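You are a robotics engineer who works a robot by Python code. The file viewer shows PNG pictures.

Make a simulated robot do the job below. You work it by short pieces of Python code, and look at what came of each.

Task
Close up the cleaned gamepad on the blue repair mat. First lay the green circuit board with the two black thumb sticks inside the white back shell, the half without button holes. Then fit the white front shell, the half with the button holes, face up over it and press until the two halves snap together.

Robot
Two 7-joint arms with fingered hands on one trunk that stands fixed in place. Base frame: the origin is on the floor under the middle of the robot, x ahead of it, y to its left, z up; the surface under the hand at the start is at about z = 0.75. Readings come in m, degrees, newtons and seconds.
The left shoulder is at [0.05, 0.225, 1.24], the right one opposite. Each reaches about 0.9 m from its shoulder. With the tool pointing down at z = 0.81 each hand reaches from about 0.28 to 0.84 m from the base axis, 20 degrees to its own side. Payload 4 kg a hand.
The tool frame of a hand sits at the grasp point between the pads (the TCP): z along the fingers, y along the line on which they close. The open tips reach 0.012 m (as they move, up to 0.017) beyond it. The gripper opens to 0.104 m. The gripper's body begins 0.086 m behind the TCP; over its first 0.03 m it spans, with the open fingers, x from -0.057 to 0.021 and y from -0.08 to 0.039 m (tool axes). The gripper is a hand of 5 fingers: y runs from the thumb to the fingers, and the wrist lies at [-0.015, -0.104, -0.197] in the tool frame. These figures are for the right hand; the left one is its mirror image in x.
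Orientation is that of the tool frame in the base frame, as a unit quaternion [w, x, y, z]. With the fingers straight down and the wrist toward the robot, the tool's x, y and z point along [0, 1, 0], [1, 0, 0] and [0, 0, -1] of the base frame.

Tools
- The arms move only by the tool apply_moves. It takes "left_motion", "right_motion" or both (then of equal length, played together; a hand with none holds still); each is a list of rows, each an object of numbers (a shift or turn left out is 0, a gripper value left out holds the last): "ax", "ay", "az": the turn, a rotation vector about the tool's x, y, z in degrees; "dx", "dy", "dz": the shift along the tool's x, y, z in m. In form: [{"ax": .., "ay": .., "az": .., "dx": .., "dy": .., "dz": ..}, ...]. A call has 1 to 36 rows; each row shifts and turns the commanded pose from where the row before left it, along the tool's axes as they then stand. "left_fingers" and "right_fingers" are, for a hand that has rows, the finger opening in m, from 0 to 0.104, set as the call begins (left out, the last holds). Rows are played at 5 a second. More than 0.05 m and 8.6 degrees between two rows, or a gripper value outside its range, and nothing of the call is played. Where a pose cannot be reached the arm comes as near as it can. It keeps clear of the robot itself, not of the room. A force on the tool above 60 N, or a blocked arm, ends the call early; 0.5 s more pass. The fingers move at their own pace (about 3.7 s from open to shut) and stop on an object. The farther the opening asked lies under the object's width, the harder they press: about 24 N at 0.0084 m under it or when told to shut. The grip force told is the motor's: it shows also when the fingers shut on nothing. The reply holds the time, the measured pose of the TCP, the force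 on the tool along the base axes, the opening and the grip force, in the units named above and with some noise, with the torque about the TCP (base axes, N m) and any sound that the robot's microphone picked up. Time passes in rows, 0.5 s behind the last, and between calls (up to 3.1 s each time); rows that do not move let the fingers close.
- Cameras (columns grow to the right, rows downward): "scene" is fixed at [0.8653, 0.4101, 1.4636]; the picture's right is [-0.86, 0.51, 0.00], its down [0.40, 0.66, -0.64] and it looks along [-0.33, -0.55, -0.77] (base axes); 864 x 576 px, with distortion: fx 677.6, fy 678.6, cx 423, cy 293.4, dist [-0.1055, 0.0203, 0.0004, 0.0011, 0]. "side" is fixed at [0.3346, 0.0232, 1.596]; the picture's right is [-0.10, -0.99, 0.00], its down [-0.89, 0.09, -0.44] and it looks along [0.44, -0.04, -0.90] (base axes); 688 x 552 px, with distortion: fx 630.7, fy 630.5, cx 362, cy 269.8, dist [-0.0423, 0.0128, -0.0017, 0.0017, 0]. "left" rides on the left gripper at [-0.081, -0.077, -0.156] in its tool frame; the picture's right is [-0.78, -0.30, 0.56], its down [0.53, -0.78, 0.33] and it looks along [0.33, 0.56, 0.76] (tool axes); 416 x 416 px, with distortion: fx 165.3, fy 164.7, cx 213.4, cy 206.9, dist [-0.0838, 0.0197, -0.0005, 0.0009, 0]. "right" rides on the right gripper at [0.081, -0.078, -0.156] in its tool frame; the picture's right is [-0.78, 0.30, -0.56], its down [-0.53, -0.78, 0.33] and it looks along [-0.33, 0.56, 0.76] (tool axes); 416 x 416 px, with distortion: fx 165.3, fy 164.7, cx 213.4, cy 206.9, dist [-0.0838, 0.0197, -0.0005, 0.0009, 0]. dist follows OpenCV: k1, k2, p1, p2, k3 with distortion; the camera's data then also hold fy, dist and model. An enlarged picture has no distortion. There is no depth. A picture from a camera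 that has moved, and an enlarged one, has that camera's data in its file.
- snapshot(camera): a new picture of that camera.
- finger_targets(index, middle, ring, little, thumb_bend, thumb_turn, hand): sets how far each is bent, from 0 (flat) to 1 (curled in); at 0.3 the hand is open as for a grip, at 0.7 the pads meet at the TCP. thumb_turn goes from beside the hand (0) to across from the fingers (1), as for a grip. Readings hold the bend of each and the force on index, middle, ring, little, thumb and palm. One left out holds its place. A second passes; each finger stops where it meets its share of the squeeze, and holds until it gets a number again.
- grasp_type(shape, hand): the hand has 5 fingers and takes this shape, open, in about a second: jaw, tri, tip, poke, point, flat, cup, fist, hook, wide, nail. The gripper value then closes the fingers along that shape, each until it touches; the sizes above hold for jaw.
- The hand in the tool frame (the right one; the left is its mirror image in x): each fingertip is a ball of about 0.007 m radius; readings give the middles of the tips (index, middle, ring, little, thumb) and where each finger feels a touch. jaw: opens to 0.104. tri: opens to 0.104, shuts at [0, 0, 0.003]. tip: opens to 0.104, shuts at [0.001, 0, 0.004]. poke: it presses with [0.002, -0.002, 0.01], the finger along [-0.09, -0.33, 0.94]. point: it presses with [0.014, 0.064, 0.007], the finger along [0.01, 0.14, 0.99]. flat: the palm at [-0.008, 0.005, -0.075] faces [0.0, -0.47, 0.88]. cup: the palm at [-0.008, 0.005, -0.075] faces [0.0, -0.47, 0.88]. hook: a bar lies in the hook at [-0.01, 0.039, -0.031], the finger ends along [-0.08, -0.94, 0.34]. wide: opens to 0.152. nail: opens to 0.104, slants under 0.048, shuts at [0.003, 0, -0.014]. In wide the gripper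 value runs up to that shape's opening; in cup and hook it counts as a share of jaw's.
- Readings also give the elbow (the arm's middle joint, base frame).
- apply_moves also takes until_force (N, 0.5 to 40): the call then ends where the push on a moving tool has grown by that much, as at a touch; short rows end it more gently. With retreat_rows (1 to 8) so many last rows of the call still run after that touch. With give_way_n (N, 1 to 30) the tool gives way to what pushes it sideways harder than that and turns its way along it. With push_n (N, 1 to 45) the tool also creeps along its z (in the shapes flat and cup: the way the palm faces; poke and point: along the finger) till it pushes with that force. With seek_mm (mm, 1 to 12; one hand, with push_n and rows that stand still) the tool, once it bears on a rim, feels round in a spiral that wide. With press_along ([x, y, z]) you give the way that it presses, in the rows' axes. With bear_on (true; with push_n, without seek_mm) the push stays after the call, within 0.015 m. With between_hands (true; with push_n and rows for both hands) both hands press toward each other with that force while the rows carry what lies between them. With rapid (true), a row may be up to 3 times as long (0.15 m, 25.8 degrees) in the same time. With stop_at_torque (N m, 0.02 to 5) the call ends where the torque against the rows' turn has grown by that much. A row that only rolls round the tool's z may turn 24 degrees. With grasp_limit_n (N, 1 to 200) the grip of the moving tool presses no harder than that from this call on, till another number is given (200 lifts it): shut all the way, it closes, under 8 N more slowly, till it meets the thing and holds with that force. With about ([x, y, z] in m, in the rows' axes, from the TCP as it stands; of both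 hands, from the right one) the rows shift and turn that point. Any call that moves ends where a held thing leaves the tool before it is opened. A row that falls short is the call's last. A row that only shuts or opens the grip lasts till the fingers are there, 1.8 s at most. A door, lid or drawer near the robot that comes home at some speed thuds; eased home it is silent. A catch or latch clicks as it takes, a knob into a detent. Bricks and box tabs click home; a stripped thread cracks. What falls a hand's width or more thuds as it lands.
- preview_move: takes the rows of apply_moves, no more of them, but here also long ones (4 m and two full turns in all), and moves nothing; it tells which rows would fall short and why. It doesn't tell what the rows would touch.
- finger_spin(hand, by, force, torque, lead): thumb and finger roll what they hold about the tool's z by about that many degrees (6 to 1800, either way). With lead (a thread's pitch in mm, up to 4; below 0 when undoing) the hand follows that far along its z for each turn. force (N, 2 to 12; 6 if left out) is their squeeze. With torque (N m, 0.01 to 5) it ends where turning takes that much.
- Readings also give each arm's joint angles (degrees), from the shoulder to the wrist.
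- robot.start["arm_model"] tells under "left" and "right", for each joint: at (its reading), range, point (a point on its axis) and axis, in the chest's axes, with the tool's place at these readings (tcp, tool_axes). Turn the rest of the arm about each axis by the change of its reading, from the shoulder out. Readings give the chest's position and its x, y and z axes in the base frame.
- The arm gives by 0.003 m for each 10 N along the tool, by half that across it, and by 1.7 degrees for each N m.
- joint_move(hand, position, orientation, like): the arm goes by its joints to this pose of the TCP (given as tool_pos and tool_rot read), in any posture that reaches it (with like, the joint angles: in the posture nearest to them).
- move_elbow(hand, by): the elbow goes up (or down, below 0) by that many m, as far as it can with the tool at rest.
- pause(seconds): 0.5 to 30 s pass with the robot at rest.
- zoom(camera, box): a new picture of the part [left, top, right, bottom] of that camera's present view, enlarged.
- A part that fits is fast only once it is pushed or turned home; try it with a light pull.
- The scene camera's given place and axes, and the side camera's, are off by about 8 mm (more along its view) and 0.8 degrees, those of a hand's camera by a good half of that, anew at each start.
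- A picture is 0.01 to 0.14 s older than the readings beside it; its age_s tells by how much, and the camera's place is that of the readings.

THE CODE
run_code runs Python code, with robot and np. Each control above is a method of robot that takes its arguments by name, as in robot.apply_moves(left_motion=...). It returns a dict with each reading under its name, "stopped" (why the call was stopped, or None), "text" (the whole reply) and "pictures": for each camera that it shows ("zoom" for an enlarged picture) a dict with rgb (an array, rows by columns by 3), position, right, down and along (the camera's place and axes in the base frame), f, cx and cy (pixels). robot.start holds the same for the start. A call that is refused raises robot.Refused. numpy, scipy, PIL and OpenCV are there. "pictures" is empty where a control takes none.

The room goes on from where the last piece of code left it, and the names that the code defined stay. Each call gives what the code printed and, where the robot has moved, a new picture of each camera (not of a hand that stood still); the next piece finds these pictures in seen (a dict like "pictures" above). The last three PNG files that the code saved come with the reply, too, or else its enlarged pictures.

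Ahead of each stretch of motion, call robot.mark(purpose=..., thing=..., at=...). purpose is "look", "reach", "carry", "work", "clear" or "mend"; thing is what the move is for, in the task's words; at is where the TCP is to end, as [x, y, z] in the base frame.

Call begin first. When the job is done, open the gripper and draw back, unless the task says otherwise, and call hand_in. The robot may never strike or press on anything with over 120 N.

Request:
begin()

```text
The code runs in /workdir/runs/start0.
time_s: 0.0
left_tool_pos: [0.5847, 0.2598, 1.0165]
left_tool_rot: [0.0, 0.707, 0.707, 0.0]
left_force: [0.2, 0.0, -0.4]
left_ft_torque: [0.01, 0.0, -0.02]
left_gripper_width: 0.1035
left_gripper_force: 0.1
left_shape: jaw
left_bend: [0.3, 0.3, 0.3, 0.3, 0.3, 0.97]
left_finger forces: [0.1, 0.0, 0.1, 0.0, 0.0, 0.0]
left_fingertips: [[-0.006, 0.0579, 0.0029], [0.0112, 0.0593, 0.0043], [0.0279, 0.0594, -0.0006], [0.0429, 0.0566, -0.0196], [0.0001, -0.059, 0.0017]]
left_joint angles: [43.2, 41.2, -29.7, 107.8, 38.5, -90.6, 33.8]
left_elbow: [0.2458, 0.4473, 1.0542]
right_tool_pos: [0.5662, -0.2959, 0.9494]
right_tool_rot: [0.0, 0.708, 0.707, 0.0]
right_force: [-0.4, 0.2, -0.4]
right_ft_torque: [-0.03, 0.03, -0.02]
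right_gripper_width: 0.1037
right_gripper_force: 0.2
right_shape: jaw
right_bend: [0.3, 0.3, 0.3, 0.3, 0.3, 0.97]
right_finger forces: [0.1, 0.1, 0.0, 0.0, 0.0, 0.1]
right_fingertips: [[0.006, 0.0584, 0.003], [-0.0105, 0.0589, 0.0035], [-0.0279, 0.0589, 0.0002], [-0.043, 0.0567, -0.0193], [0.0003, -0.0592, 0.0024]]
right_joint angles: [36.3, 51.6, -35.4, 108.2, 40.7, -75.7, 37.3]
right_elbow: [0.1951, -0.4947, 1.0661]
chest position: [0.0015, -0.0005, 1.2402]
chest axes: [[1.0, 0.0, 0.0], [0.0, 1.0, 0.0], [0.0, 0.0, 1.0]]
at 0 s; pictures: scene, right, left, side
```

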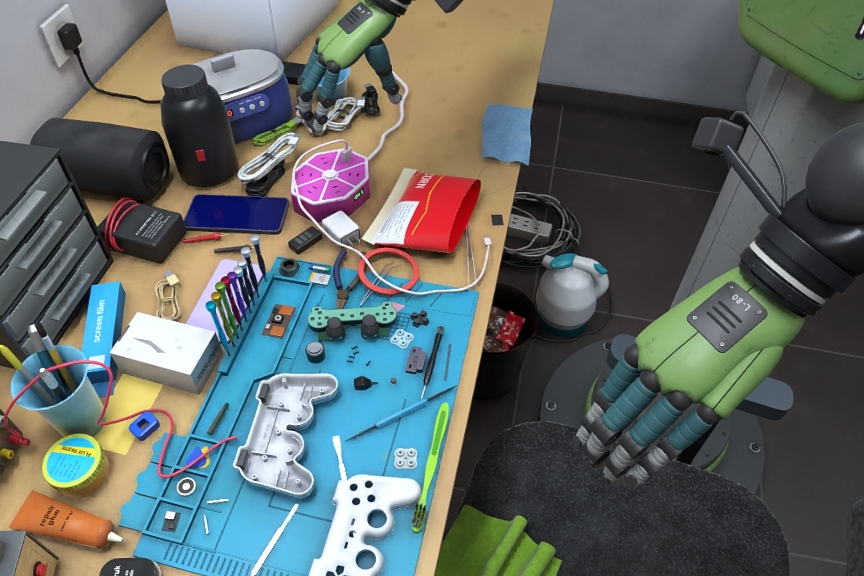

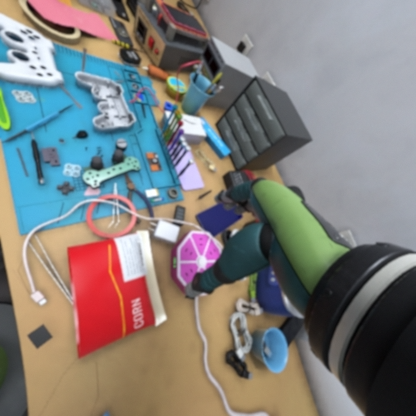

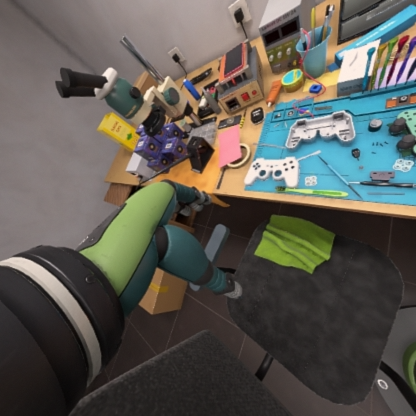

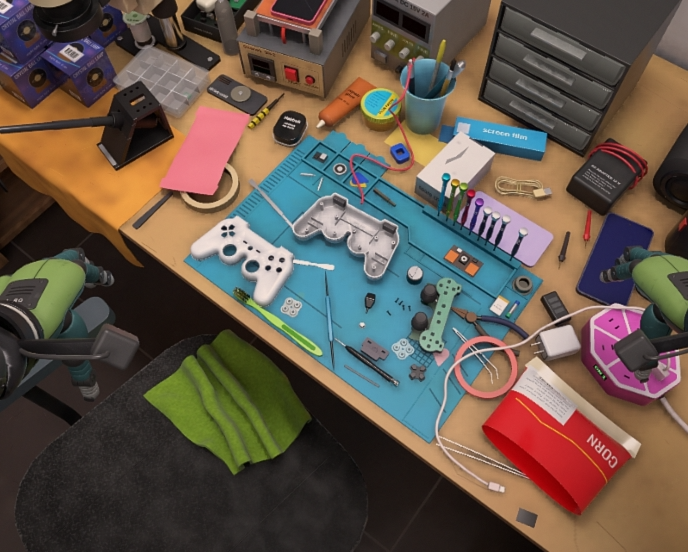

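```python
from PIL import Image
print(robot.start.keys())
for k,v in robot.start['pictures'].items():
    print(k,{a:(b if a!='rgb' else b.shape) for a,b in v.items()})
def zs(cam,box,name):
    r=robot.zoom(camera=cam,box=box)
    p=r['pictures']['zoom']
    Image.fromarray(p['rgb']).save(name+'.png')
    print(name,{a:(b if a!='rgb' else b.shape) for a,b in p.items()})
    return p
Z={}
Z['side_all']=zs('side',[170,130,530,430],'side_all')
Z['scene_all']=zs('scene',[190,270,500,576],'scene_all')
print(robot.start['arm_model'])
```

```text
dict_keys(['stopped', 'text', 'time_s', 'left_tool_pos', 'left_tool_rot', 'left_force', 'left_ft_torque', 'left_gripper_width', 'left_gripper_force', 'left_shape', 'left_bend', 'left_finger forces', 'left_fingertips', 'left_joint angles', 'left_elbow', 'right_tool_pos', 'right_tool_rot', 'right_force', 'right_ft_torque', 'right_gripper_width', 'right_gripper_force', 'right_shape', 'right_bend', 'right_finger forces', 'right_fingertips', 'right_joint angles', 'right_elbow', 'chest position', 'chest axes', 'pictures', 'arm_model'])
scene {'position': array([0.8653, 0.4101, 1.4636]), 'right': array([-0.8581,  0.5134,  0.    ]), 'down': array([ 0.3958,  0.6615, -0.637 ]), 'along': array([-0.327 , -0.5466, -0.7709]), 'f': 677.6, 'cx': 423.0, 'cy': 293.4, 'fy': 678.6, 'dist': array([-0.1055,  0.0203,  0.0004,  0.0011,  0.    ]), 'model': 'radial', 'age_s': 0.081, 'rgb': (576, 864, 3)}
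right {'position': array([ 0.4895, -0.2147,  1.105 ]), 'right': array([ 0.2953, -0.776 ,  0.5573]), 'down': array([-0.7777, -0.534 , -0.3318]), 'along': array([ 0.5551, -0.3355, -0.7611]), 'f': 165.3, 'cx': 213.4, 'cy': 206.9, 'fy': 164.7, 'dist': array([-0.0838,  0.0197, -0.0005,  0.0009,  0.    ]), 'model': 'radial', 'age_s': 0.066, 'rgb': (416, 416, 3)}
left {'position': array([0.5081, 0.1787, 1.1725]), 'right': array([-0.2961, -0.7761, -0.5569]), 'down': array([-0.7769,  0.5349, -0.3322]), 'along': array([ 0.5556,  0.3343, -0.7613]), 'f': 165.3, 'cx': 213.4, 'cy': 206.9, 'fy': 164.7, 'dist': array([-0.0838,  0.0197, -0.0005,  0.0009,  0.    ]), 'model': 'radial', 'age_s': 0.07, 'rgb': (416, 416, 3)}
side {'position': array([0.3346, 0.0232, 1.596 ]), 'right': array([-0.1011, -0.9949,  0.    ]), 'down': array([-0.8913,  0.0906, -0.4443]), 'along': array([ 0.442 , -0.0449, -0.8959]), 'f': 630.7, 'cx': 362.0, 'cy': 269.8, 'fy': 630.5, 'dist': array([-0.0423,  0.0128, -0.0017,  0.0017,  0.    ]), 'model': 'radial', 'age_s': 0.095, 'rgb': (552, 688, 3)}
side_all {'position': array([0.3346, 0.0232, 1.596 ]), 'right': array([-0.1011, -0.9949,  0.    ]), 'down': array([-0.8913,  0.0906, -0.4443]), 'along': array([ 0.442 , -0.0449, -0.8959]), 'f': 1143.1, 'cx': 366.6, 'cy': 254.6, 'age_s': 0.095, 'rgb': (548, 688, 3)}
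scene_all {'position': array([0.8653, 0.4101, 1.4636]), 'right': array([-0.8581,  0.5134,  0.    ]), 'down': array([ 0.3958,  0.6615, -0.637 ]), 'along': array([-0.327 , -0.5466, -0.7709]), 'f': 1239.3, 'cx': 580.5, 'cy': 43.3, 'age_s': 0.081, 'rgb': (576, 864, 3)}
{'left': {'at': [43.2, 41.2, -29.67, 107.78, 38.51, -90.55, 33.79], 'range': [[-66.0, 170.0], [-23.0, 147.0], [-147.0, 147.0], [2.0, 144.0], [-164.0, 164.0], [-115.0, 115.0], [-172.0, 172.0]], 'point': [[0.05, 0.155, 0.0], [0.05, 0.225, 0.0], [0.1041, 0.2942, -0.0576], [0.2474, 0.4481, -0.1848], [0.332, 0.3997, -0.1395], [0.4797, 0.275, -0.0256], [0.5128, 0.275, -0.0695]], 'axis': [[0.0, -1.0, 0.0], [0.729, 0.0, 0.6845], [-0.5151, -0.6587, 0.5485], [0.031, -0.6538, -0.756], [-0.6584, 0.5557, -0.5076], [-0.4439, -0.8313, -0.3343], [-0.6014, -0.0001, 0.7989]], 'slides': [False, False, False, False, False, False, False], 'tcp': [0.5841, 0.26, -0.2229], 'tool_axes': [[-0.0005, 1.0, -0.0002], [1.0, 0.0005, -0.0005], [-0.0005, -0.0002, -1.0]]}, 'right': {'at': [36.29, 51.6, -35.44, 108.2, 40.65, -75.7, 37.28], 'range': [[-66.0, 170.0], [-23.0, 147.0], [-147.0, 147.0], [2.0, 144.0], [-164.0, 164.0], [-115.0, 115.0], [-172.0, 172.0]], 'point': [[0.05, -0.155, 0.0], [0.05, -0.225, 0.0], [0.0886, -0.3073, -0.0526], [0.1972, -0.4921, -0.1729], [0.2907, -0.4427, -0.1535], [0.4623, -0.311, -0.0937], [0.4953, -0.311, -0.1377]], 'axis': [[0.0, -1.0, 0.0], [-0.806, 0.0, -0.5919], [0.3677, -0.7837, -0.5006], [0.0894, -0.5061, 0.8578], [0.7645, 0.587, 0.2666], [0.4837, -0.7956, 0.3646], [0.6017, -0.0002, -0.7987]], 'slides': [False, False, False, False, False, False, False], 'tcp': [0.5667, -0.2961, -0.291], 'tool_axes': [[0.0, 1.0, -0.0002], [1.0, 0.0, -0.0001], [-0.0001, -0.0002, -1.0]]}}
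at 0 s; pictures: side_all.png, scene_all.png
```

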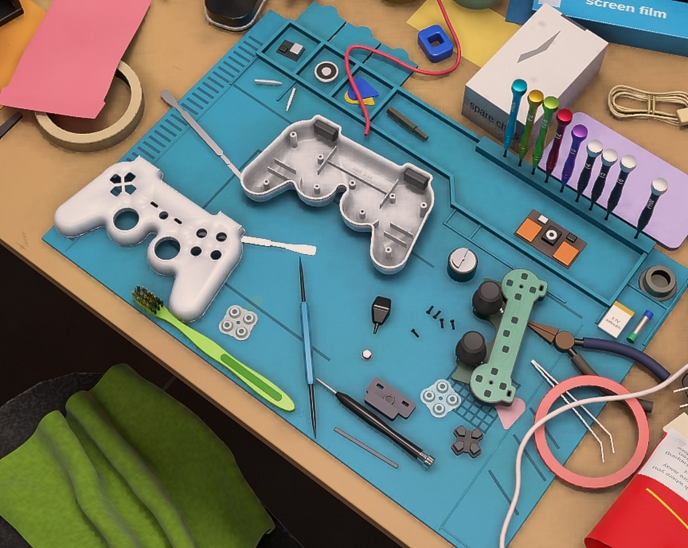

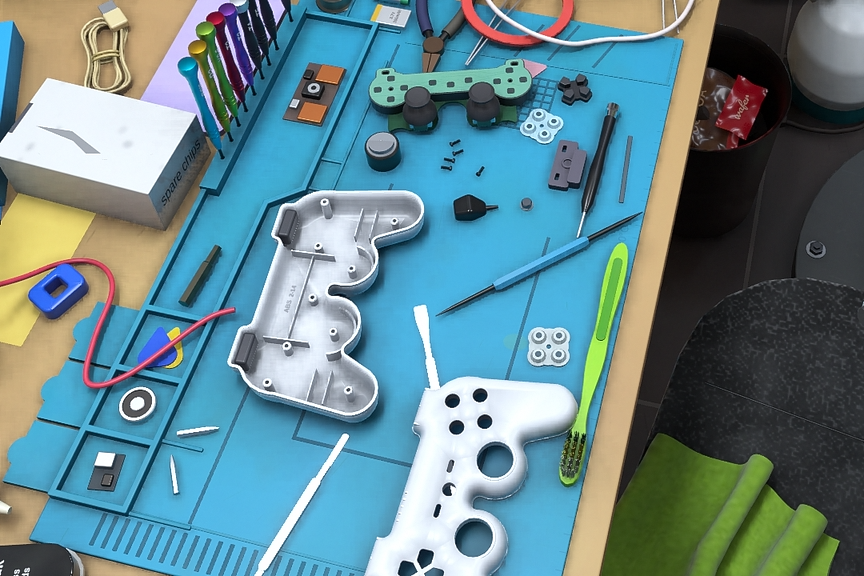

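```python
Z['side_b']=zs('side',[380,268,495,360],'side_b')
Z['scene_b']=zs('scene',[282,275,426,371],'scene_b')
Z['right_b']=zs('right',[72,125,152,205],'right_b')
```

```text
side_b {'position': array([0.3346, 0.0232, 1.596 ]), 'right': array([-0.1011, -0.9949,  0.    ]), 'down': array([-0.8913,  0.0906, -0.4443]), 'along': array([ 0.442 , -0.0449, -0.8959]), 'f': 3742.6, 'cx': -104.8, 'cy': 10.6, 'age_s': 0.095, 'rgb': (548, 688, 3)}
scene_b {'position': array([0.8653, 0.4101, 1.4636]), 'right': array([-0.8581,  0.5134,  0.    ]), 'down': array([ 0.3958,  0.6615, -0.637 ]), 'along': array([-0.327 , -0.5466, -0.7709]), 'f': 4039.3, 'cx': 846.1, 'cy': 110.5, 'age_s': 0.081, 'rgb': (576, 864, 3)}
right_b {'position': array([ 0.4895, -0.2147,  1.105 ]), 'right': array([ 0.2953, -0.776 ,  0.5573]), 'down': array([-0.7777, -0.534 , -0.3318]), 'along': array([ 0.5551, -0.3355, -0.7611]), 'f': 762.5, 'cx': 702.8, 'cy': 416.1, 'age_s': 0.066, 'rgb': (416, 416, 3)}
at 0 s; pictures: side_b.png, scene_b.png, right_b.png
```

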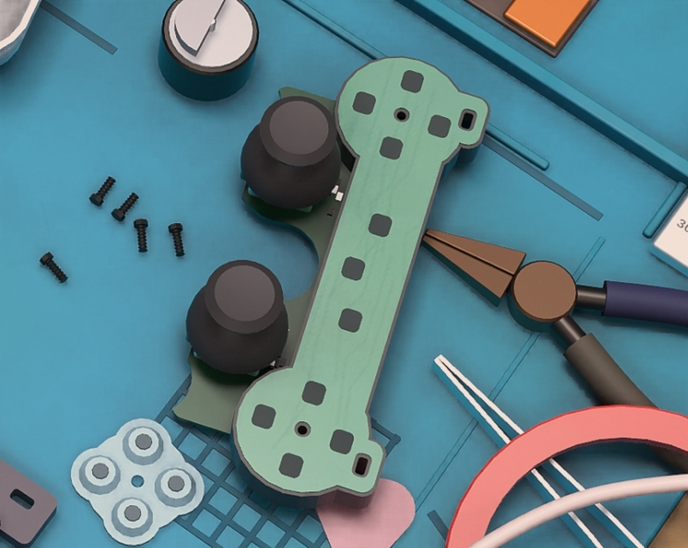

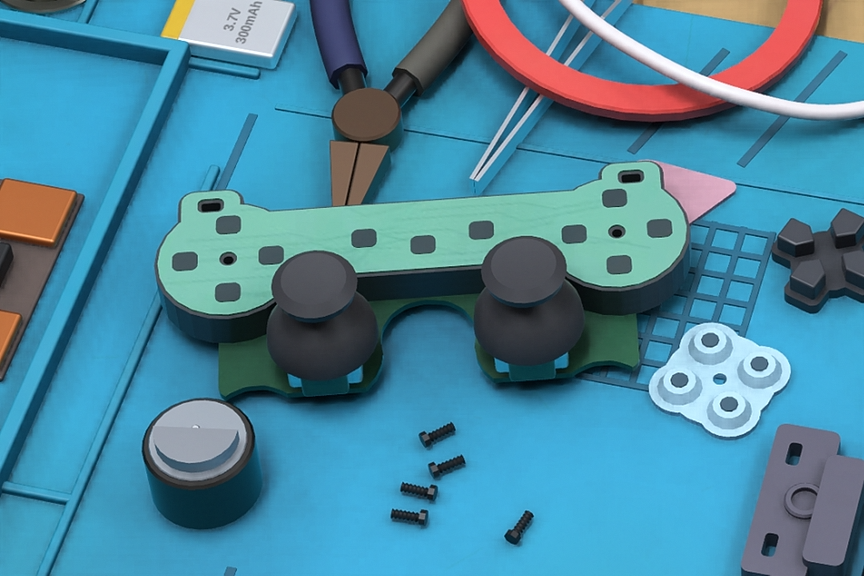

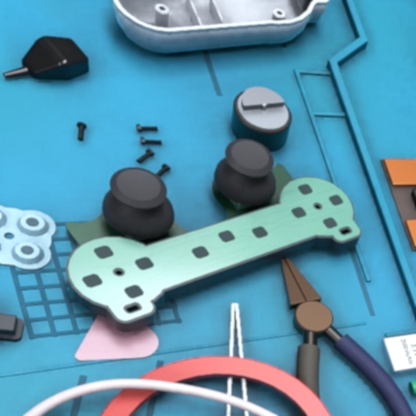

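```python
Z['side_s']=zs('side',[288,190,403,282],'side_s')
Z['scene_s']=zs('scene',[190,368,390,502],'scene_s')
Z['left_s']=zs('left',[280,90,360,170],'left_s')
```

```text
side_s {'position': array([0.3346, 0.0232, 1.596 ]), 'right': array([-0.1011, -0.9949,  0.    ]), 'down': array([-0.8913,  0.0906, -0.4443]), 'along': array([ 0.442 , -0.0449, -0.8959]), 'f': 3749.6, 'cx': 442.2, 'cy': 474.8, 'age_s': 0.095, 'rgb': (548, 688, 3)}
scene_s {'position': array([0.8653, 0.4101, 1.4636]), 'right': array([-0.8581,  0.5134,  0.    ]), 'down': array([ 0.3958,  0.6615, -0.637 ]), 'along': array([-0.327 , -0.5466, -0.7709]), 'f': 2817.2, 'cx': 996.8, 'cy': -310.2, 'age_s': 0.081, 'rgb': (576, 864, 3)}
left_s {'position': array([0.5081, 0.1787, 1.1725]), 'right': array([-0.2961, -0.7761, -0.5569]), 'down': array([-0.7769,  0.5349, -0.3322]), 'along': array([ 0.5556,  0.3343, -0.7613]), 'f': 752.6, 'cx': -308.2, 'cy': 583.4, 'age_s': 0.07, 'rgb': (416, 416, 3)}
at 0 s; pictures: side_s.png, scene_s.png, left_s.png
```

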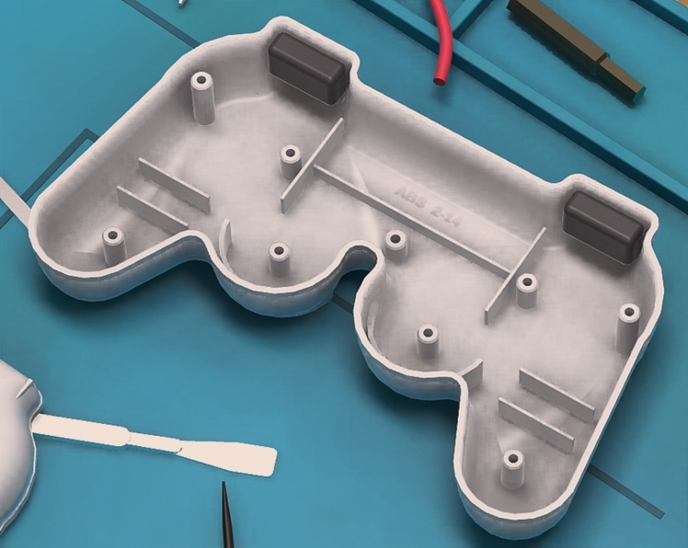

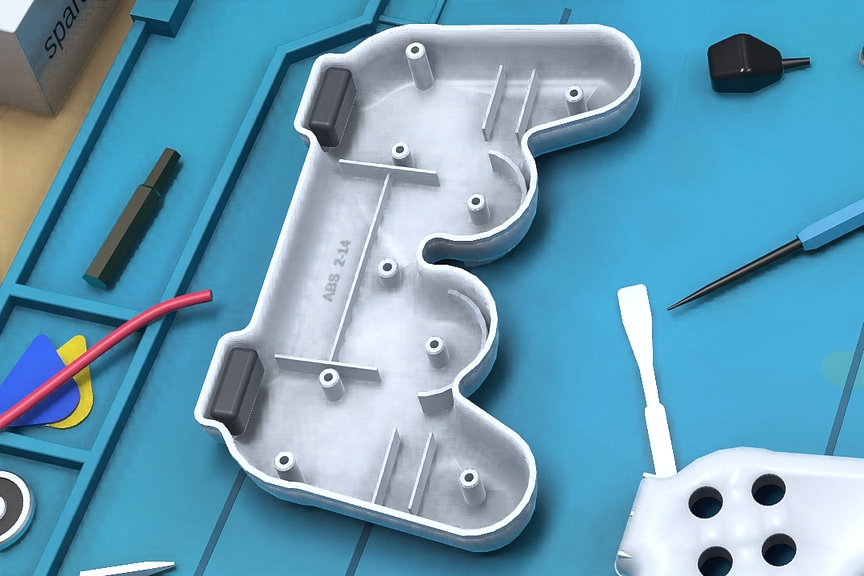

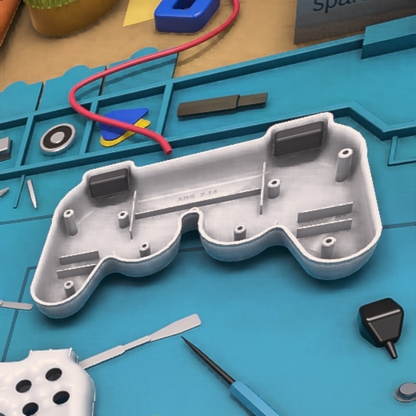

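```python
Z['side_f']=zs('side',[184,214,302,308],'side_f')
Z['scene_f']=zs('scene',[280,462,451,576],'scene_f')
Z['left_f']=zs('left',[235,135,305,205],'left_f')
```

```text
side_f {'position': array([0.3346, 0.0232, 1.596 ]), 'right': array([-0.1011, -0.9949,  0.    ]), 'down': array([-0.8913,  0.0906, -0.4443]), 'along': array([ 0.442 , -0.0449, -0.8959]), 'f': 3648.7, 'cx': 1035.2, 'cy': 324.3, 'age_s': 0.095, 'rgb': (548, 688, 3)}
scene_f {'position': array([0.8653, 0.4101, 1.4636]), 'right': array([-0.8581,  0.5134,  0.    ]), 'down': array([ 0.3958,  0.6615, -0.637 ]), 'along': array([-0.327 , -0.5466, -0.7709]), 'f': 3267.8, 'cx': 716.9, 'cy': -817.0, 'age_s': 0.081, 'rgb': (576, 864, 3)}
left_f {'position': array([0.5081, 0.1787, 1.1725]), 'right': array([-0.2961, -0.7761, -0.5569]), 'down': array([-0.7769,  0.5349, -0.3322]), 'along': array([ 0.5556,  0.3343, -0.7613]), 'f': 935.6, 'cx': -122.4, 'cy': 425.4, 'age_s': 0.07, 'rgb': (416, 416, 3)}
at 0 s; pictures: side_f.png, scene_f.png, left_f.png
```

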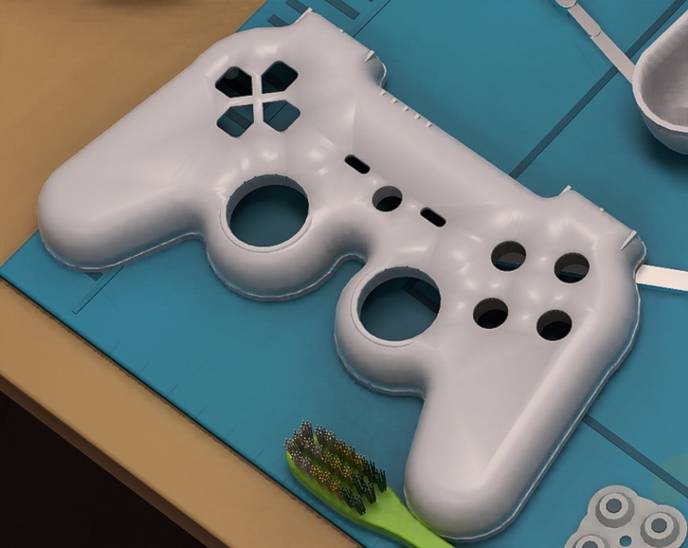

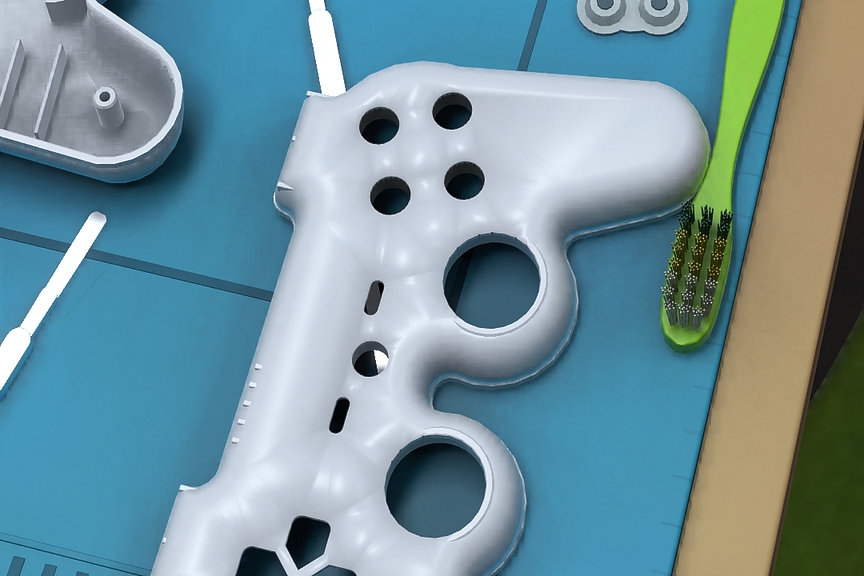

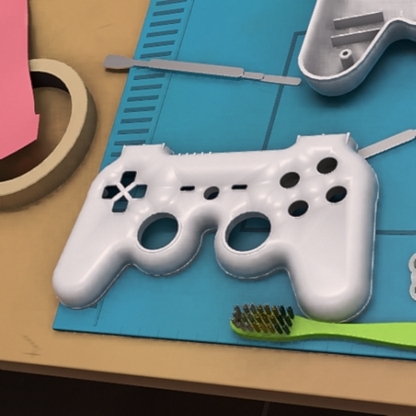

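```python
import cv2
from scipy.spatial.transform import Rotation as Rot
from scipy.optimize import least_squares
from scipy import ndimage as ndi
np.set_printoptions(precision=4,suppress=True,linewidth=160)
def blob(p,u,v,r,dark=True,frac=0.5):
    g=p['rgb'].astype(float).mean(2)
    s=4
    x0,y0=int(max(0,u-r)),int(max(0,v-r))
    sub=g[y0:int(v+r+1),x0:int(u+r+1)]
    sub=cv2.resize(sub,None,fx=s,fy=s,interpolation=cv2.INTER_CUBIC)
    if not dark: sub=255-sub
    cu,cv_=int((u-x0+.5)*s),int((v-y0+.5)*s)
    lo=np.percentile(sub[cv_-s:cv_+s+1,cu-s:cu+s+1],30); hi=np.percentile(sub,85)
    m=sub<lo+(hi-lo)*frac
    lab,n=ndi.label(m)
    l=lab[cv_,cu]
    if l==0: return (u,v,0)
    mm=ndi.binary_fill_holes(lab==l)
    ys,xs=np.nonzero(mm)
    touch=xs.min()==0 or ys.min()==0 or xs.max()==mm.shape[1]-1 or ys.max()==mm.shape[0]-1
    if touch: return (u,v,-1)
    return ((xs.mean()+.5)/s-.5+x0,(ys.mean()+.5)/s-.5+y0,np.sqrt(len(xs)/np.pi)/s)
BN=['hL','hR','Lo','Ld','Lu','Li','sel','ps','sta','Ri','Rd','Ru','Ro','sL','sR']
raw={
'side_b':dict(zip(BN,[(401,114),(302,429),(412,81),(364,103),(439,126),(391,147),(380,225),(353,268),(350,320),(314,393),(263,416),(341,441),(291,464),(467,119),(361,464)])),
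'scene_b':dict(zip(BN,[(228,259),(617,232),(185,261),(228,292),(228,224),(271,255),(364,238),(423,244),(481,230),(574,234),(620,264),(614,198),(659,228),(210,205),(631,176)])),
'right_b':dict(zip(BN,[(318,206),(119,271),(336,199),(305,189),(329,223),(299,212),(260,232),(233,236),(199,252),(143,263),(103,252),(133,291),(93,281),(345,230),(133,307)])),
'side_s':dict(P1=(201,79),P2=(291,153),P3=(113,235),P4=(279,250),P5=(396,238),P6=(428,333),P7=(527,282),P8=(630,312),P9=(513,459)),
'scene_s':dict(P8=(415,50),P9=(574,94),P7=(401,150),P6=(477,202),P5=(388,267),P4=(435,345),P2=(329,377),P1=(285,460),P3=(469,477)),
'left_s':dict(P1=(68,213),P2=(122,215),P3=(69,285),P4=(144,246),P6=(240,229),P7=(274,183),P8=(345,153),P9=(329,241)),
'side_f':dict(fRi=(508,255),fRu=(571,267),fRd=(490,313),fRo=(554,325),fsel=(357,164),fsta=(433,216)),
'scene_f':dict(fRi=(390,195),fRu=(379,125),fRd=(464,180),fRo=(452,110),fsel=(340,415),fsta=(374,297)),
'left_f':dict(fRi=(290,180),fRu=(326,166),fRd=(298,208),fRo=(336,194),fsel=(187,188),fsta=(239,187)),
}
rad=dict(side_b=18,scene_b=19,right_b=13,side_s=8,scene_s=7,left_s=5,side_f=26,scene_f=28,left_f=15)
OBS=[]  # (cam, pic, id, u, v, sigma)
for k,d in raw.items():
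    for n,(u,v) in d.items():
        uu,vv,r=blob(Z[k],u,v,rad[k],frac=0.7 if k.endswith('_f') else 0.5)
        print(k,n,round(uu,1),round(vv,1),round(r,1),end=' | ')
        OBS.append((k.split('_')[0],Z[k],n,uu,vv,0.5 if r>0 else 1.0))
    print()
CAMS=['scene','side','left','right']
CORR={c:np.zeros(6) for c in CAMS}
def campose(cam,p,corr=None):
    c=CORR[cam] if corr is None else corr
    if '_R' not in p:
        R=np.array([p['right'],p['down'],p['along']]).T
        U,_,Vt=np.linalg.svd(R); p['_R']=U@Vt
    R=p['_R']
    return np.array(p['position'])+R@c[:3], R@Rot.from_rotvec(c[3:]).as_matrix()
def proj(cam,p,X,corr=None):
    t,R=campose(cam,p,corr)
    Y=(np.atleast_2d(X)-t)@R
    x,y=Y[:,0]/Y[:,2],Y[:,1]/Y[:,2]
    if 'dist' in p:
        k1,k2,p1,p2,k3=p['dist']; r2=x*x+y*y; a=1+k1*r2+k2*r2*r2+k3*r2**3
        x,y=x*a+2*p1*x*y+p2*(r2+2*x*x), y*a+p1*(r2+2*y*y)+2*p2*x*y
    o=np.stack([p['f']*x+p['cx'],p.get('fy',p['f'])*y+p['cy']],1)
    return o if np.ndim(X)>1 else o[0]
def ray(cam,p,u,v):
    t,R=campose(cam,p)
    if 'dist' in p:
        K=np.array([[p['f'],0,p['cx']],[0,p['fy'],p['cy']],[0,0,1]])
        x,y=cv2.undistortPointsIter(np.array([[[u,v]]],float),K,np.array(p['dist']),None,None,(3,100,1e-9))[0,0]
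    else: x,y=(u-p['cx'])/p['f'],(v-p['cy'])/p['f']
    d=R@np.array([x,y,1]); return t,d/np.linalg.norm(d)
def onz(cam,p,u,v,z):
    t,d=ray(cam,p,u,v); return t+d*(z-t[2])/d[2]
def tri(obs):
    A=np.zeros((3,3));b=np.zeros(3)
    for cam,p,u,v in obs:
        t,d=ray(cam,p,u,v);M=np.eye(3)-np.outer(d,d);A+=M;b+=M@t
    return np.linalg.solve(A,b)
PTS={}
def BA(OBS,extra=None,verbose=True):
    names=sorted({o[2] for o in OBS})
    names=[n for n in names if sum(o[2]==n for o in OBS)>=2]
    obs=[o for o in OBS if o[2] in names]
    X0=np.array([tri([(o[0],o[1],o[3],o[4]) for o in obs if o[2]==n]) for n in names])
    idx={n:i for i,n in enumerate(names)}
    groups={}
    for o in obs: groups.setdefault(id(o[1]),[]).append(o)
    G=[(g[0][0],g[0][1],[idx[o[2]] for o in g],np.array([[o[3],o[4]] for o in g]),np.array([o[5] for o in g])) for g in groups.values()]
    sig={c:np.array([.005,.005,.008,.008,.008,.008])*(1 if c in('scene','side') else .55) for c in CAMS}
    def f(x):
        cr={c:x[6*i:6*i+6] for i,c in enumerate(CAMS)}
        X=x[24:].reshape(-1,3)
        r=[((proj(c,p,X[ii],cr[c])-uv)/s[:,None]).ravel() for c,p,ii,uv,s in G]
        r+=[cr[c]/sig[c] for c in CAMS]
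        if extra: r.append(extra({n:X[i] for n,i in idx.items()},cr))
        return np.concatenate(r)
    x0=np.concatenate([CORR[c] for c in CAMS]+[X0.ravel()])
    s=least_squares(f,x0,loss='soft_l1',f_scale=2,x_scale=1e-3)
    for i,c in enumerate(CAMS): CORR[c]=s.x[6*i:6*i+6].copy()
    X=s.x[24:].reshape(-1,3)
    for n,i in idx.items(): PTS[n]=X[i].copy()
    cov=np.linalg.inv(s.jac.T@s.jac); sd=np.sqrt(np.diag(cov))
    if verbose:
        for i,c in enumerate(CAMS): print(c,CORR[c][:3]*1000,np.degrees(CORR[c][3:]))
        for c,p,ii,uv,sg in G: print(c,len(ii),'rms px',np.sqrt(((proj(c,p,X[ii])-uv)**2).mean()).round(2),end='; ')
        print()
        for n,i in idx.items(): print(n,X[i],sd[24+3*i:27+3*i]*1000)
    return s
s=BA(OBS)
```

```text
side_b hL 401.0 115.4 4.9 | side_b hR 301.8 429.6 5.0 | side_b Lo 411.8 81.1 11.3 | side_b Ld 363.7 102.7 11.4 | side_b Lu 438.9 125.9 11.4 | side_b Li 390.8 147.7 11.5 | side_b sel 379.7 224.8 11.6 | side_b ps 352.8 268.2 11.7 | side_b sta 349.8 319.9 11.8 | side_b Ri 313.5 392.6 12.0 | side_b Rd 263.2 416.1 12.0 | side_b Ru 341.3 441.2 12.1 | side_b Ro 290.7 465.0 12.1 | side_b sL 466.7 120.3 7.2 | side_b sR 361.0 465.6 7.6 | 
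scene_b hL 227.6 258.0 7.4 | scene_b hR 616.3 230.8 7.3 | scene_b Lo 184.4 261.0 11.9 | scene_b Ld 227.3 292.0 12.0 | scene_b Lu 228.0 224.5 11.7 | scene_b Li 270.8 254.9 11.8 | scene_b sel 363.5 237.9 11.7 | scene_b ps 422.5 244.3 11.7 | scene_b sta 480.9 229.7 11.7 | scene_b Ri 573.7 233.8 11.7 | scene_b Rd 618.7 264.4 11.9 | scene_b Ru 614.1 197.7 11.6 | scene_b Ro 659.1 227.9 11.7 | scene_b sL 210.2 204.9 9.8 | scene_b sR 630.4 175.9 9.7 | 
right_b hL 317.2 205.8 2.9 | right_b hR 118.3 271.5 4.1 | right_b Lo 335.5 199.7 5.6 | right_b Ld 304.7 188.9 5.9 | right_b Lu 329.6 222.5 5.8 | right_b Li 298.3 211.9 6.0 | right_b sel 259.4 231.7 6.3 | right_b ps 233 236 -1 | right_b sta 199.9 251.7 6.8 | right_b Ri 143.8 262.9 7.3 | right_b Rd 103.2 251.6 7.6 | right_b Ru 133.4 291.1 7.4 | right_b Ro 91.8 280.2 7.7 | right_b sL 345.0 230.6 3.9 | right_b sR 132.2 307.6 5.6 | 
side_s P1 200.9 79.5 4.3 | side_s P2 290.0 152.5 4.3 | side_s P3 112.3 234.8 4.4 | side_s P4 278.5 250.2 4.5 | side_s P5 395.0 238.5 4.7 | side_s P6 427.6 332.4 4.5 | side_s P7 527.0 281.5 4.4 | side_s P8 628.9 311.5 4.5 | side_s P9 512.8 458.2 4.6 | 
scene_s P8 414.5 49.4 3.9 | scene_s P9 573.5 92.7 3.8 | scene_s P7 399.4 149.1 3.9 | scene_s P6 475.3 200.8 4.0 | scene_s P5 387.0 266.6 4.4 | scene_s P4 433.8 343.8 4.2 | scene_s P2 327.9 376.8 4.3 | scene_s P1 283.7 459.8 4.5 | scene_s P3 468.6 477.1 4.5 | 
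left_s P1 67.9 212.3 1.6 | left_s P2 122.0 213.8 1.8 | left_s P3 67.9 283.7 2.1 | left_s P4 143.9 245.4 1.8 | left_s P6 239.6 227.8 2.2 | left_s P7 273.8 182.1 2.1 | left_s P8 345.2 152.0 2.3 | left_s P9 328.2 240.5 2.3 | 
side_f fRi 508.1 255.5 16.7 | side_f fRu 571.2 267.3 16.8 | side_f fRd 490.2 312.7 16.7 | side_f fRo 553.8 324.7 16.9 | side_f fsel 356.9 163.8 9.6 | side_f fsta 432.6 216.7 9.7 | 
scene_f fRi 389.8 195.1 19.9 | scene_f fRu 378.7 125.1 19.5 | scene_f fRd 463.9 180.0 19.8 | scene_f fRo 451.7 110.4 19.4 | scene_f fsel 338.9 414.7 12.6 | scene_f fsta 373.6 297.2 12.3 | 
left_f fRi 289.4 179.6 9.3 | left_f fRu 326.7 165.1 9.5 | left_f fRd 297.8 208.0 9.4 | left_f fRo 335.9 193.8 9.7 | left_f fsel 187.2 188.0 5.0 | left_f fsta 239.1 186.5 5.2 | 
scene [-4.9976 -2.9249 -2.888 ] [ 0.4594 -0.6705 -0.4297]
side [-0.4477  0.6298  5.0066] [0.4681 0.0641 0.0191]
left [-0.6542  0.7591 -1.9489] [-0.0416  0.0863  0.1334]
right [-0.7921  0.3144  1.1748] [ 0.0211 -0.013  -0.0119]
side 15 rms px 0.19; scene 15 rms px 0.15; right 15 rms px 1.23; side 9 rms px 0.05; scene 9 rms px 0.06; left 8 rms px 0.08; side 6 rms px 0.04; scene 6 rms px 0.02; left 6 rms px 0.04; 
Ld [ 0.7177 -0.132   0.7602] [3.2245 2.5115 4.744 ]
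Li [ 0.705  -0.1367  0.7601] [3.1633 2.5234 4.7564]
Lo [ 0.7223 -0.1448  0.7602] [3.2563 2.5638 4.7564]
Lu [ 0.7096 -0.1494  0.7601] [3.1945 2.5768 4.7692]
P1 [0.8728 0.031  0.7663] [4.0838 2.3507 4.5067]
P2 [0.8536 0.0097 0.7575] [3.9756 2.3355 4.581 ]
P3 [0.832  0.0571 0.7601] [3.8272 2.3432 4.5216]
P4 [0.8247 0.015  0.7574] [3.7902 2.307  4.569 ]
P5 [ 0.8267 -0.0152  0.7548] [3.8131 2.3209 4.6149]
P6 [ 0.7969 -0.0207  0.7571] [3.6276 2.2946 4.598 ]
P7 [ 0.8092 -0.0475  0.7571] [3.71   2.3387 4.6261]
P8 [ 0.7931 -0.0714  0.7655] [3.6072 2.3614 4.5851]
P9 [ 0.7579 -0.0381  0.7593] [3.4012 2.2814 4.5996]
Rd [ 0.6393 -0.0956  0.7596] [2.8475 2.3589 4.7621]
Ri [ 0.644  -0.1083  0.7597] [2.8719 2.3993 4.7718]
Ro [ 0.6266 -0.1002  0.7595] [2.8008 2.37   4.7805]
Ru [ 0.6313 -0.113   0.7595] [2.8244 2.4118 4.791 ]
fRd [0.7704 0.1178 0.7634] [3.4553 2.419  4.4502]
fRi [0.7864 0.1127 0.7636] [3.5456 2.4157 4.4539]
fRo [0.7653 0.1019 0.7635] [3.4238 2.3707 4.4555]
fRu [0.7812 0.0967 0.7637] [3.5136 2.3692 4.4587]
fsel [0.8175 0.1508 0.7634] [3.7388 2.5658 4.4559]
fsta [0.7997 0.1316 0.7635] [3.6278 2.4844 4.4523]
hL [ 0.7136 -0.1407  0.76  ] [3.2092 2.5436 4.7581]
hR [ 0.6352 -0.1043  0.7595] [2.8357 2.3845 4.7771]
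ps [ 0.6745 -0.1226  0.7598] [3.0105 2.4586 4.7616]
sL [ 0.7107 -0.1566  0.7599] [3.2048 2.608  4.7795]
sR [ 0.625  -0.1167  0.7593] [2.803  2.4236 4.804 ]
sel [ 0.6851 -0.1308  0.7599] [3.0636 2.492  4.763 ]
sta [ 0.6614 -0.1197  0.7598] [2.9506 2.4433 4.7692]
at 0 s; pictures: none, as the robot has not moved
```

```python
OBS=[o for o in OBS if o[5]<0.9]
s=BA(OBS,verbose=False)
def q2R(q): return Rot.from_quat([q[1],q[2],q[3],q[0]]).as_matrix()
def R2q(R):
    q=Rot.from_matrix(R).as_quat(); return [q[3],q[0],q[1],q[2]]
R0=np.array([[0,1,0],[1,0,0],[0,0,-1.]]).T
def Rz(a): return Rot.from_euler('z',a,degrees=True).as_matrix()
def Rtool(yaw,pitch=0,roll=0):
    # pitch>0: fingers lean forward (toward tool y)
    return Rz(yaw)@R0@Rot.from_euler('x',-pitch,degrees=True).as_matrix()@Rot.from_euler('y',roll,degrees=True).as_matrix()
CUR={h:(np.array(robot.start[h+'_tool_pos']),q2R(robot.start[h+'_tool_rot'])) for h in('left','right')}
def row(p0,Ra,p1,Rb):
    d=Ra.T@(p1-p0); a=np.degrees(Rot.from_matrix(Ra.T@Rb).as_rotvec())
    return dict(dx=float(d[0]),dy=float(d[1]),dz=float(d[2]),ax=float(a[0]),ay=float(a[1]),az=float(a[2]))
def prev(h,poses):
    rows=[];c=CUR[h]
    for p,R in poses:
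        rows.append(row(c[0],c[1],np.array(p),R));c=(np.array(p),R)
    return robot.preview_move(**{h+'_motion':rows})
print(Rtool(0,20))
for h in('left','right'):
    for nm,p,yaw,pi in [('shell',[0.83,-0.018,0.772],-38,0),('shell',[0.83,-0.018,0.772],-38,25),('shell',[0.83,-0.018,0.772],0,30),('board',[0.674,-0.123,0.755],-115,0),('front',[0.81,0.14,0.755],-43,0),('front',[0.81,0.14,0.755],-43,25)]:
        r=prev(h,[(p,Rtool(yaw,pi))]); print(h,nm,yaw,pi,r['text'])
print(r.keys())
```

```text
[[ 0.      0.9397  0.342 ]
 [ 1.      0.      0.    ]
 [ 0.      0.342  -0.9397]]
left shell -38 0 left hand would fall short: row 1 (row 1: the arm is stretched; short by 0.107 m and 9.0 degrees; no clear posture reaches the last pose from here)
left fingertips at the last pose, as now bent (base frame): [[0.871, -0.058, 0.77], [0.883, -0.045, 0.769], [0.894, -0.033, 0.773], [0.901, -0.019, 0.792], [0.783, 0.019, 0.771]]
left shell -38 25 left hand would fall short: row 1 (row 1: the arm is stretched; short by 0.066 m and 7.0 degrees; no clear posture reaches the last pose from here)
left fingertips at the last pose, as now bent (base frame): [[0.868, -0.056, 0.794], [0.88, -0.043, 0.794], [0.89, -0.029, 0.798], [0.89, -0.011, 0.814], [0.788, 0.015, 0.746]]
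left shell 0 30 left hand would fall short: row 1 (row 1: the arm is stretched; short by 0.047 m and 3.0 degrees; no clear posture reaches the last pose from here)
left fingertips at the last pose, as now bent (base frame): [[0.881, -0.024, 0.799], [0.882, -0.007, 0.799], [0.881, 0.01, 0.803], [0.869, 0.025, 0.817], [0.779, -0.018, 0.741]]
left board -115 0 left hand would fall short: row 1 (row 1: the arm is stretched; short by 0.102 m and 24.0 degrees; no clear posture reaches the last pose from here)
left fingertips at the last pose, as now bent (base frame): [[0.644, -0.173, 0.753], [0.658, -0.181, 0.752], [0.673, -0.189, 0.756], [0.688, -0.193, 0.775], [0.698, -0.069, 0.754]]
left front -43 0 left hand would fall short: row 1 (row 1: the arm is stretched; short by 0.073 m and 8.0 degrees; no clear posture reaches the last pose from here)
left fingertips at the last pose, as now bent (base frame): [[0.848, 0.096, 0.753], [0.86, 0.108, 0.752], [0.872, 0.12, 0.756], [0.88, 0.133, 0.775], [0.766, 0.18, 0.754]]
left front -43 25 left hand would fall short: row 1 (row 1: the arm is stretched; short by 0.047 m and 7.0 degrees; no clear posture reaches the last pose from here)
left fingertips at the last pose, as now bent (base frame): [[0.845, 0.099, 0.777], [0.857, 0.111, 0.777], [0.868, 0.124, 0.781], [0.871, 0.142, 0.797], [0.771, 0.176, 0.729]]
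right shell -38 0 right hand would fall short: row 1 (row 1: the arm is stretched; short by 0.104 m and 9.0 degrees; no clear posture reaches the last pose from here)
right fingertips at the last pose, as now bent (base frame): [[0.88, -0.049, 0.769], [0.87, -0.063, 0.768], [0.859, -0.076, 0.772], [0.849, -0.087, 0.791], [0.784, 0.018, 0.77]]
right shell -38 25 right hand would fall short: row 1 (row 1: the arm is stretched; short by 0.085 m and 9.0 degrees; no clear posture reaches the last pose from here)
right fingertips at the last pose, as now bent (base frame): [[0.876, -0.046, 0.793], [0.867, -0.06, 0.793], [0.855, -0.073, 0.796], [0.838, -0.079, 0.813], [0.789, 0.015, 0.745]]
right shell 0 30 right hand would fall short: row 1 (row 1: the arm is stretched; short by 0.036 m and 3.0 degrees; no clear posture reaches the last pose from here)
right fingertips at the last pose, as now bent (base frame): [[0.882, -0.012, 0.798], [0.883, -0.029, 0.798], [0.881, -0.046, 0.801], [0.87, -0.061, 0.817], [0.78, -0.018, 0.74]]
right board -115 0 right hand would fall short: row 1 (row 1: the arm is stretched; short by 0.045 m and 18.0 degrees; no clear posture reaches the last pose from here)
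right fingertips at the last pose, as now bent (base frame): [[0.655, -0.178, 0.752], [0.639, -0.172, 0.751], [0.624, -0.165, 0.755], [0.611, -0.157, 0.774], [0.699, -0.07, 0.753]]
right front -43 0 right hand would fall short: row 1 (row 1: the arm is stretched; short by 0.17 m and 14.0 degrees; no clear posture reaches the last pose from here)
right fingertips at the last pose, as now bent (base frame): [[0.856, 0.105, 0.752], [0.846, 0.092, 0.751], [0.834, 0.079, 0.755], [0.822, 0.07, 0.774], [0.767, 0.18, 0.753]]
right front -43 25 right hand would fall short: row 1 (row 1: the arm would meet the robot's body; short by 0.162 m and 15.0 degrees; no clear posture reaches the last pose from here)
right fingertips at the last pose, as now bent (base frame): [[0.853, 0.108, 0.776], [0.843, 0.094, 0.776], [0.83, 0.083, 0.779], [0.813, 0.079, 0.796], [0.771, 0.176, 0.728]]
dict_keys(['stopped', 'text', 'right hand would fall short', 'right fingertips at the last pose, as now bent (base frame)', 'pictures'])
at 0 s; pictures: scene, side
```

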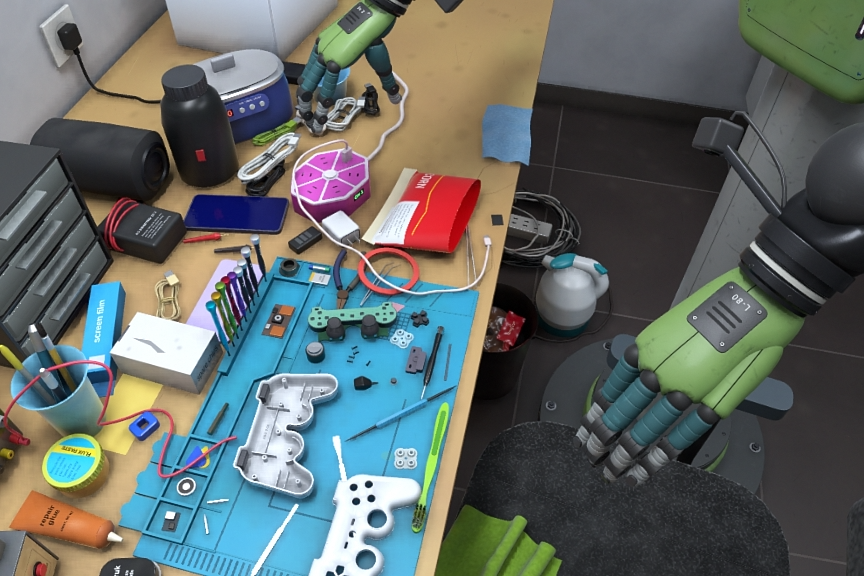

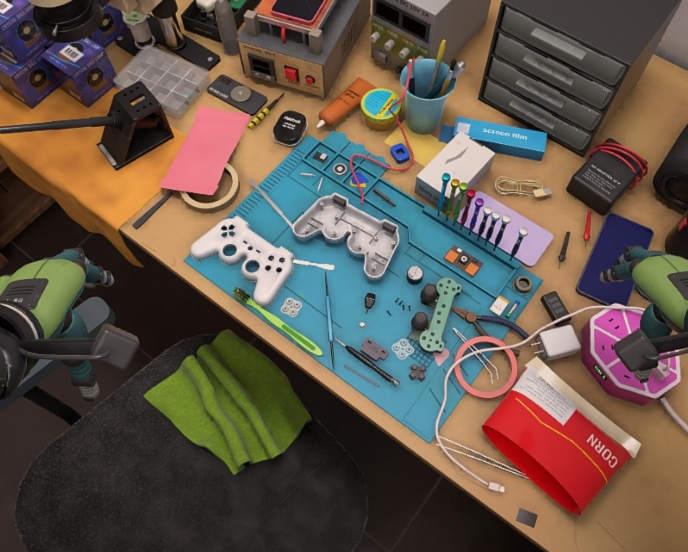

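```python
AM=robot.start['arm_model']; CH=np.array([0,0,1.24])
def rotm(a,t):
    a=a/np.linalg.norm(a);K=np.array([[0,-a[2],a[1]],[a[2],0,-a[0]],[-a[1],a[0],0]]);return np.eye(3)+np.sin(t)*K+(1-np.cos(t))*K@K
def fk(h,q,full=False):
    m=AM[h];R=np.eye(3);t=np.zeros(3);P=[];A=[]
    for i in range(7):
        p=np.array(m['point'][i]);a=np.array(m['axis'][i])
        P.append(R@p+t+CH);A.append(R@a)
        Ri=rotm(a,np.radians(q[i]-m['at'][i]))
        t=R@(p-Ri@p)+t;R=R@Ri
    p=R@np.array(m['tcp'])+t+CH;Rt=R@np.array(m['tool_axes']).T
    return (p,Rt,np.array(P),np.array(A)) if full else (p,Rt)
def ik(h,p,R,q0=None,tries=1):
    lo,hi=np.array(AM[h]['range']).T
    best=None
    rng=np.random.default_rng(0)
    for k in range(tries):
        q=np.array(AM[h]['at'] if q0 is None else q0,float) if k==0 else rng.uniform(lo+5,hi-5)
        q=np.clip(q,lo+2.1,hi-2.1);qi=q.copy()
        def f(q):
            a,B=fk(h,q);return np.concatenate([(a-p),0.2*Rot.from_matrix(B@R.T).as_rotvec(),1e-6*(q-qi)])
        def J(q):
            a,B,P,A=fk(h,q,True)
            return np.vstack([np.cross(A,a-P).T*np.pi/180,0.2*A.T*np.pi/180,1e-6*np.eye(7)])
        s=least_squares(f,q,jac=J,bounds=(lo+2,hi-2),max_nfev=60)
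        e=np.linalg.norm(s.fun[:6])
        if best is None or e<best[0]: best=(e,s.x)
        if e<3e-4: break
    return best
for h in AM:
    P=np.array(AM[h]['point']);print(np.linalg.norm(P[3]-P[1]),np.linalg.norm(P[5]-P[3]),np.linalg.norm(AM[h]['tcp']-P[5]))
    for e in (2,5,10,15,20,30,40):
        q=np.array(AM[h]['at']);q[3]=e;_,_,PP,_=fk(h,q,True);print(e,np.linalg.norm(PP[5]-PP[1]).round(4),end='; ')
    print()
# mat level
print(tri([('side',Z['side_b'],601,215),('scene',Z['scene_b'],253,115)]))
print(tri([('side',Z['side_b'],601,238),('scene',Z['scene_b'],276,109)]))
print(tri([('side',Z['side_s'],663,515),('scene',Z['scene_s'],568,10)]))
def ortho(cam,p,x0,x1,y0,y1,z,ppm,grid=0.05):
    # picture: up=+x, left=+y
    H,W=int((x1-x0)*ppm),int((y1-y0)*ppm)
    vv,uu=np.mgrid[0:H,0:W]
    X=np.stack([x1-vv/ppm,y1-uu/ppm,np.full(vv.shape,z)],-1).reshape(-1,3)
    uv=proj(cam,p,X).reshape(H,W,2).astype(np.float32)
    im=cv2.remap(p['rgb'],uv[...,0],uv[...,1],cv2.INTER_CUBIC)
    if grid:
        for x in np.arange(np.ceil(x0/grid)*grid,x1,grid):
            v=int(round((x1-x)*ppm));im[min(v,H-1),::3]=(255,255,0);cv2.putText(im,'%.2f'%x,(2,v-2),0,0.4,(255,255,0),1)
        for y in np.arange(np.ceil(y0/grid)*grid,y1,grid):
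            u=int(round((y1-y)*ppm));im[::3,min(u,W-1)]=(255,255,0);cv2.putText(im,'%.2f'%y,(u+2,12),0,0.4,(255,255,0),1)
    return im
im=ortho('side',Z['side_all'],0.52,1.0,-0.26,0.28,0.745,2000)
for sy,c in((0.225,(255,0,0)),(-0.225,(0,255,0))):
    for r in (0.718,0.765):
        cv2.circle(im,(int((0.28-sy)*2000),int((1.0-0.05)*2000)),int(r*2000),c,1)
Image.fromarray(im).save('map.png')
```

```text
0.3505587112025602 0.3305624600586098 0.22372226085036773
2 0.6805; 5 0.681; 10 0.6808; 15 0.6794; 20 0.6766; 30 0.6672; 40 0.6527; 
0.35057760909675906 0.33067787951418826 0.2237155783578783
2 0.6807; 5 0.6812; 10 0.681; 15 0.6795; 20 0.6767; 30 0.6673; 40 0.6528; 
[ 0.6879 -0.1879  0.7456]
[ 0.6823 -0.1871  0.7451]
[ 0.745  -0.0748  0.7455]
at 0 s; pictures: map.png
```

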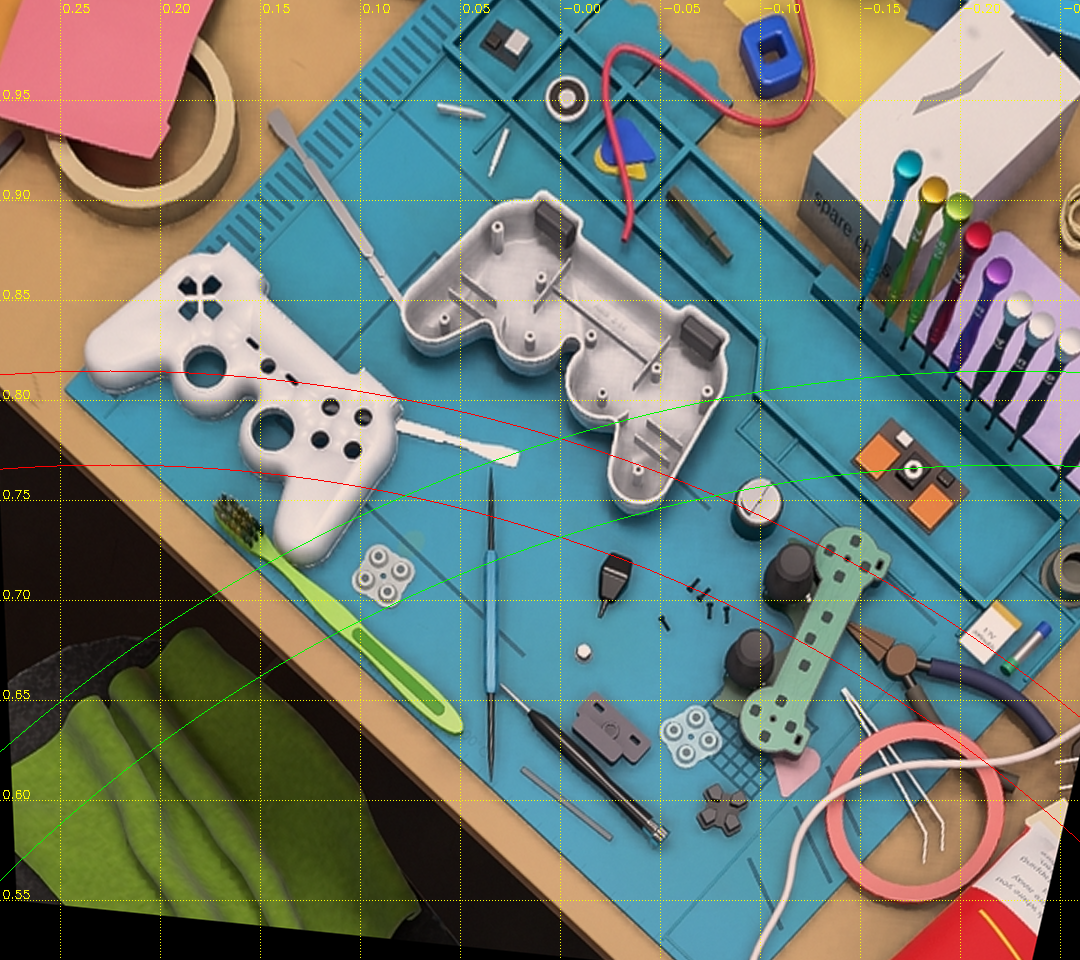

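```python
def zs(cam,box,name=None,save=True):
    r=robot.zoom(camera=cam,box=[int(round(b)) for b in box])
    p=r['pictures']['zoom']
    if name and save: Image.fromarray(p['rgb']).save(name+'.png')
    if name: Z[name]=p
    return p
zs('side',[285,240,435,360],'side_c')
zs('scene',[285,325,455,495],'scene_c')
zs('left',[285,130,385,210],'left_c');
```

```text
at 0 s; pictures: side_c.png, scene_c.png, left_c.png
```

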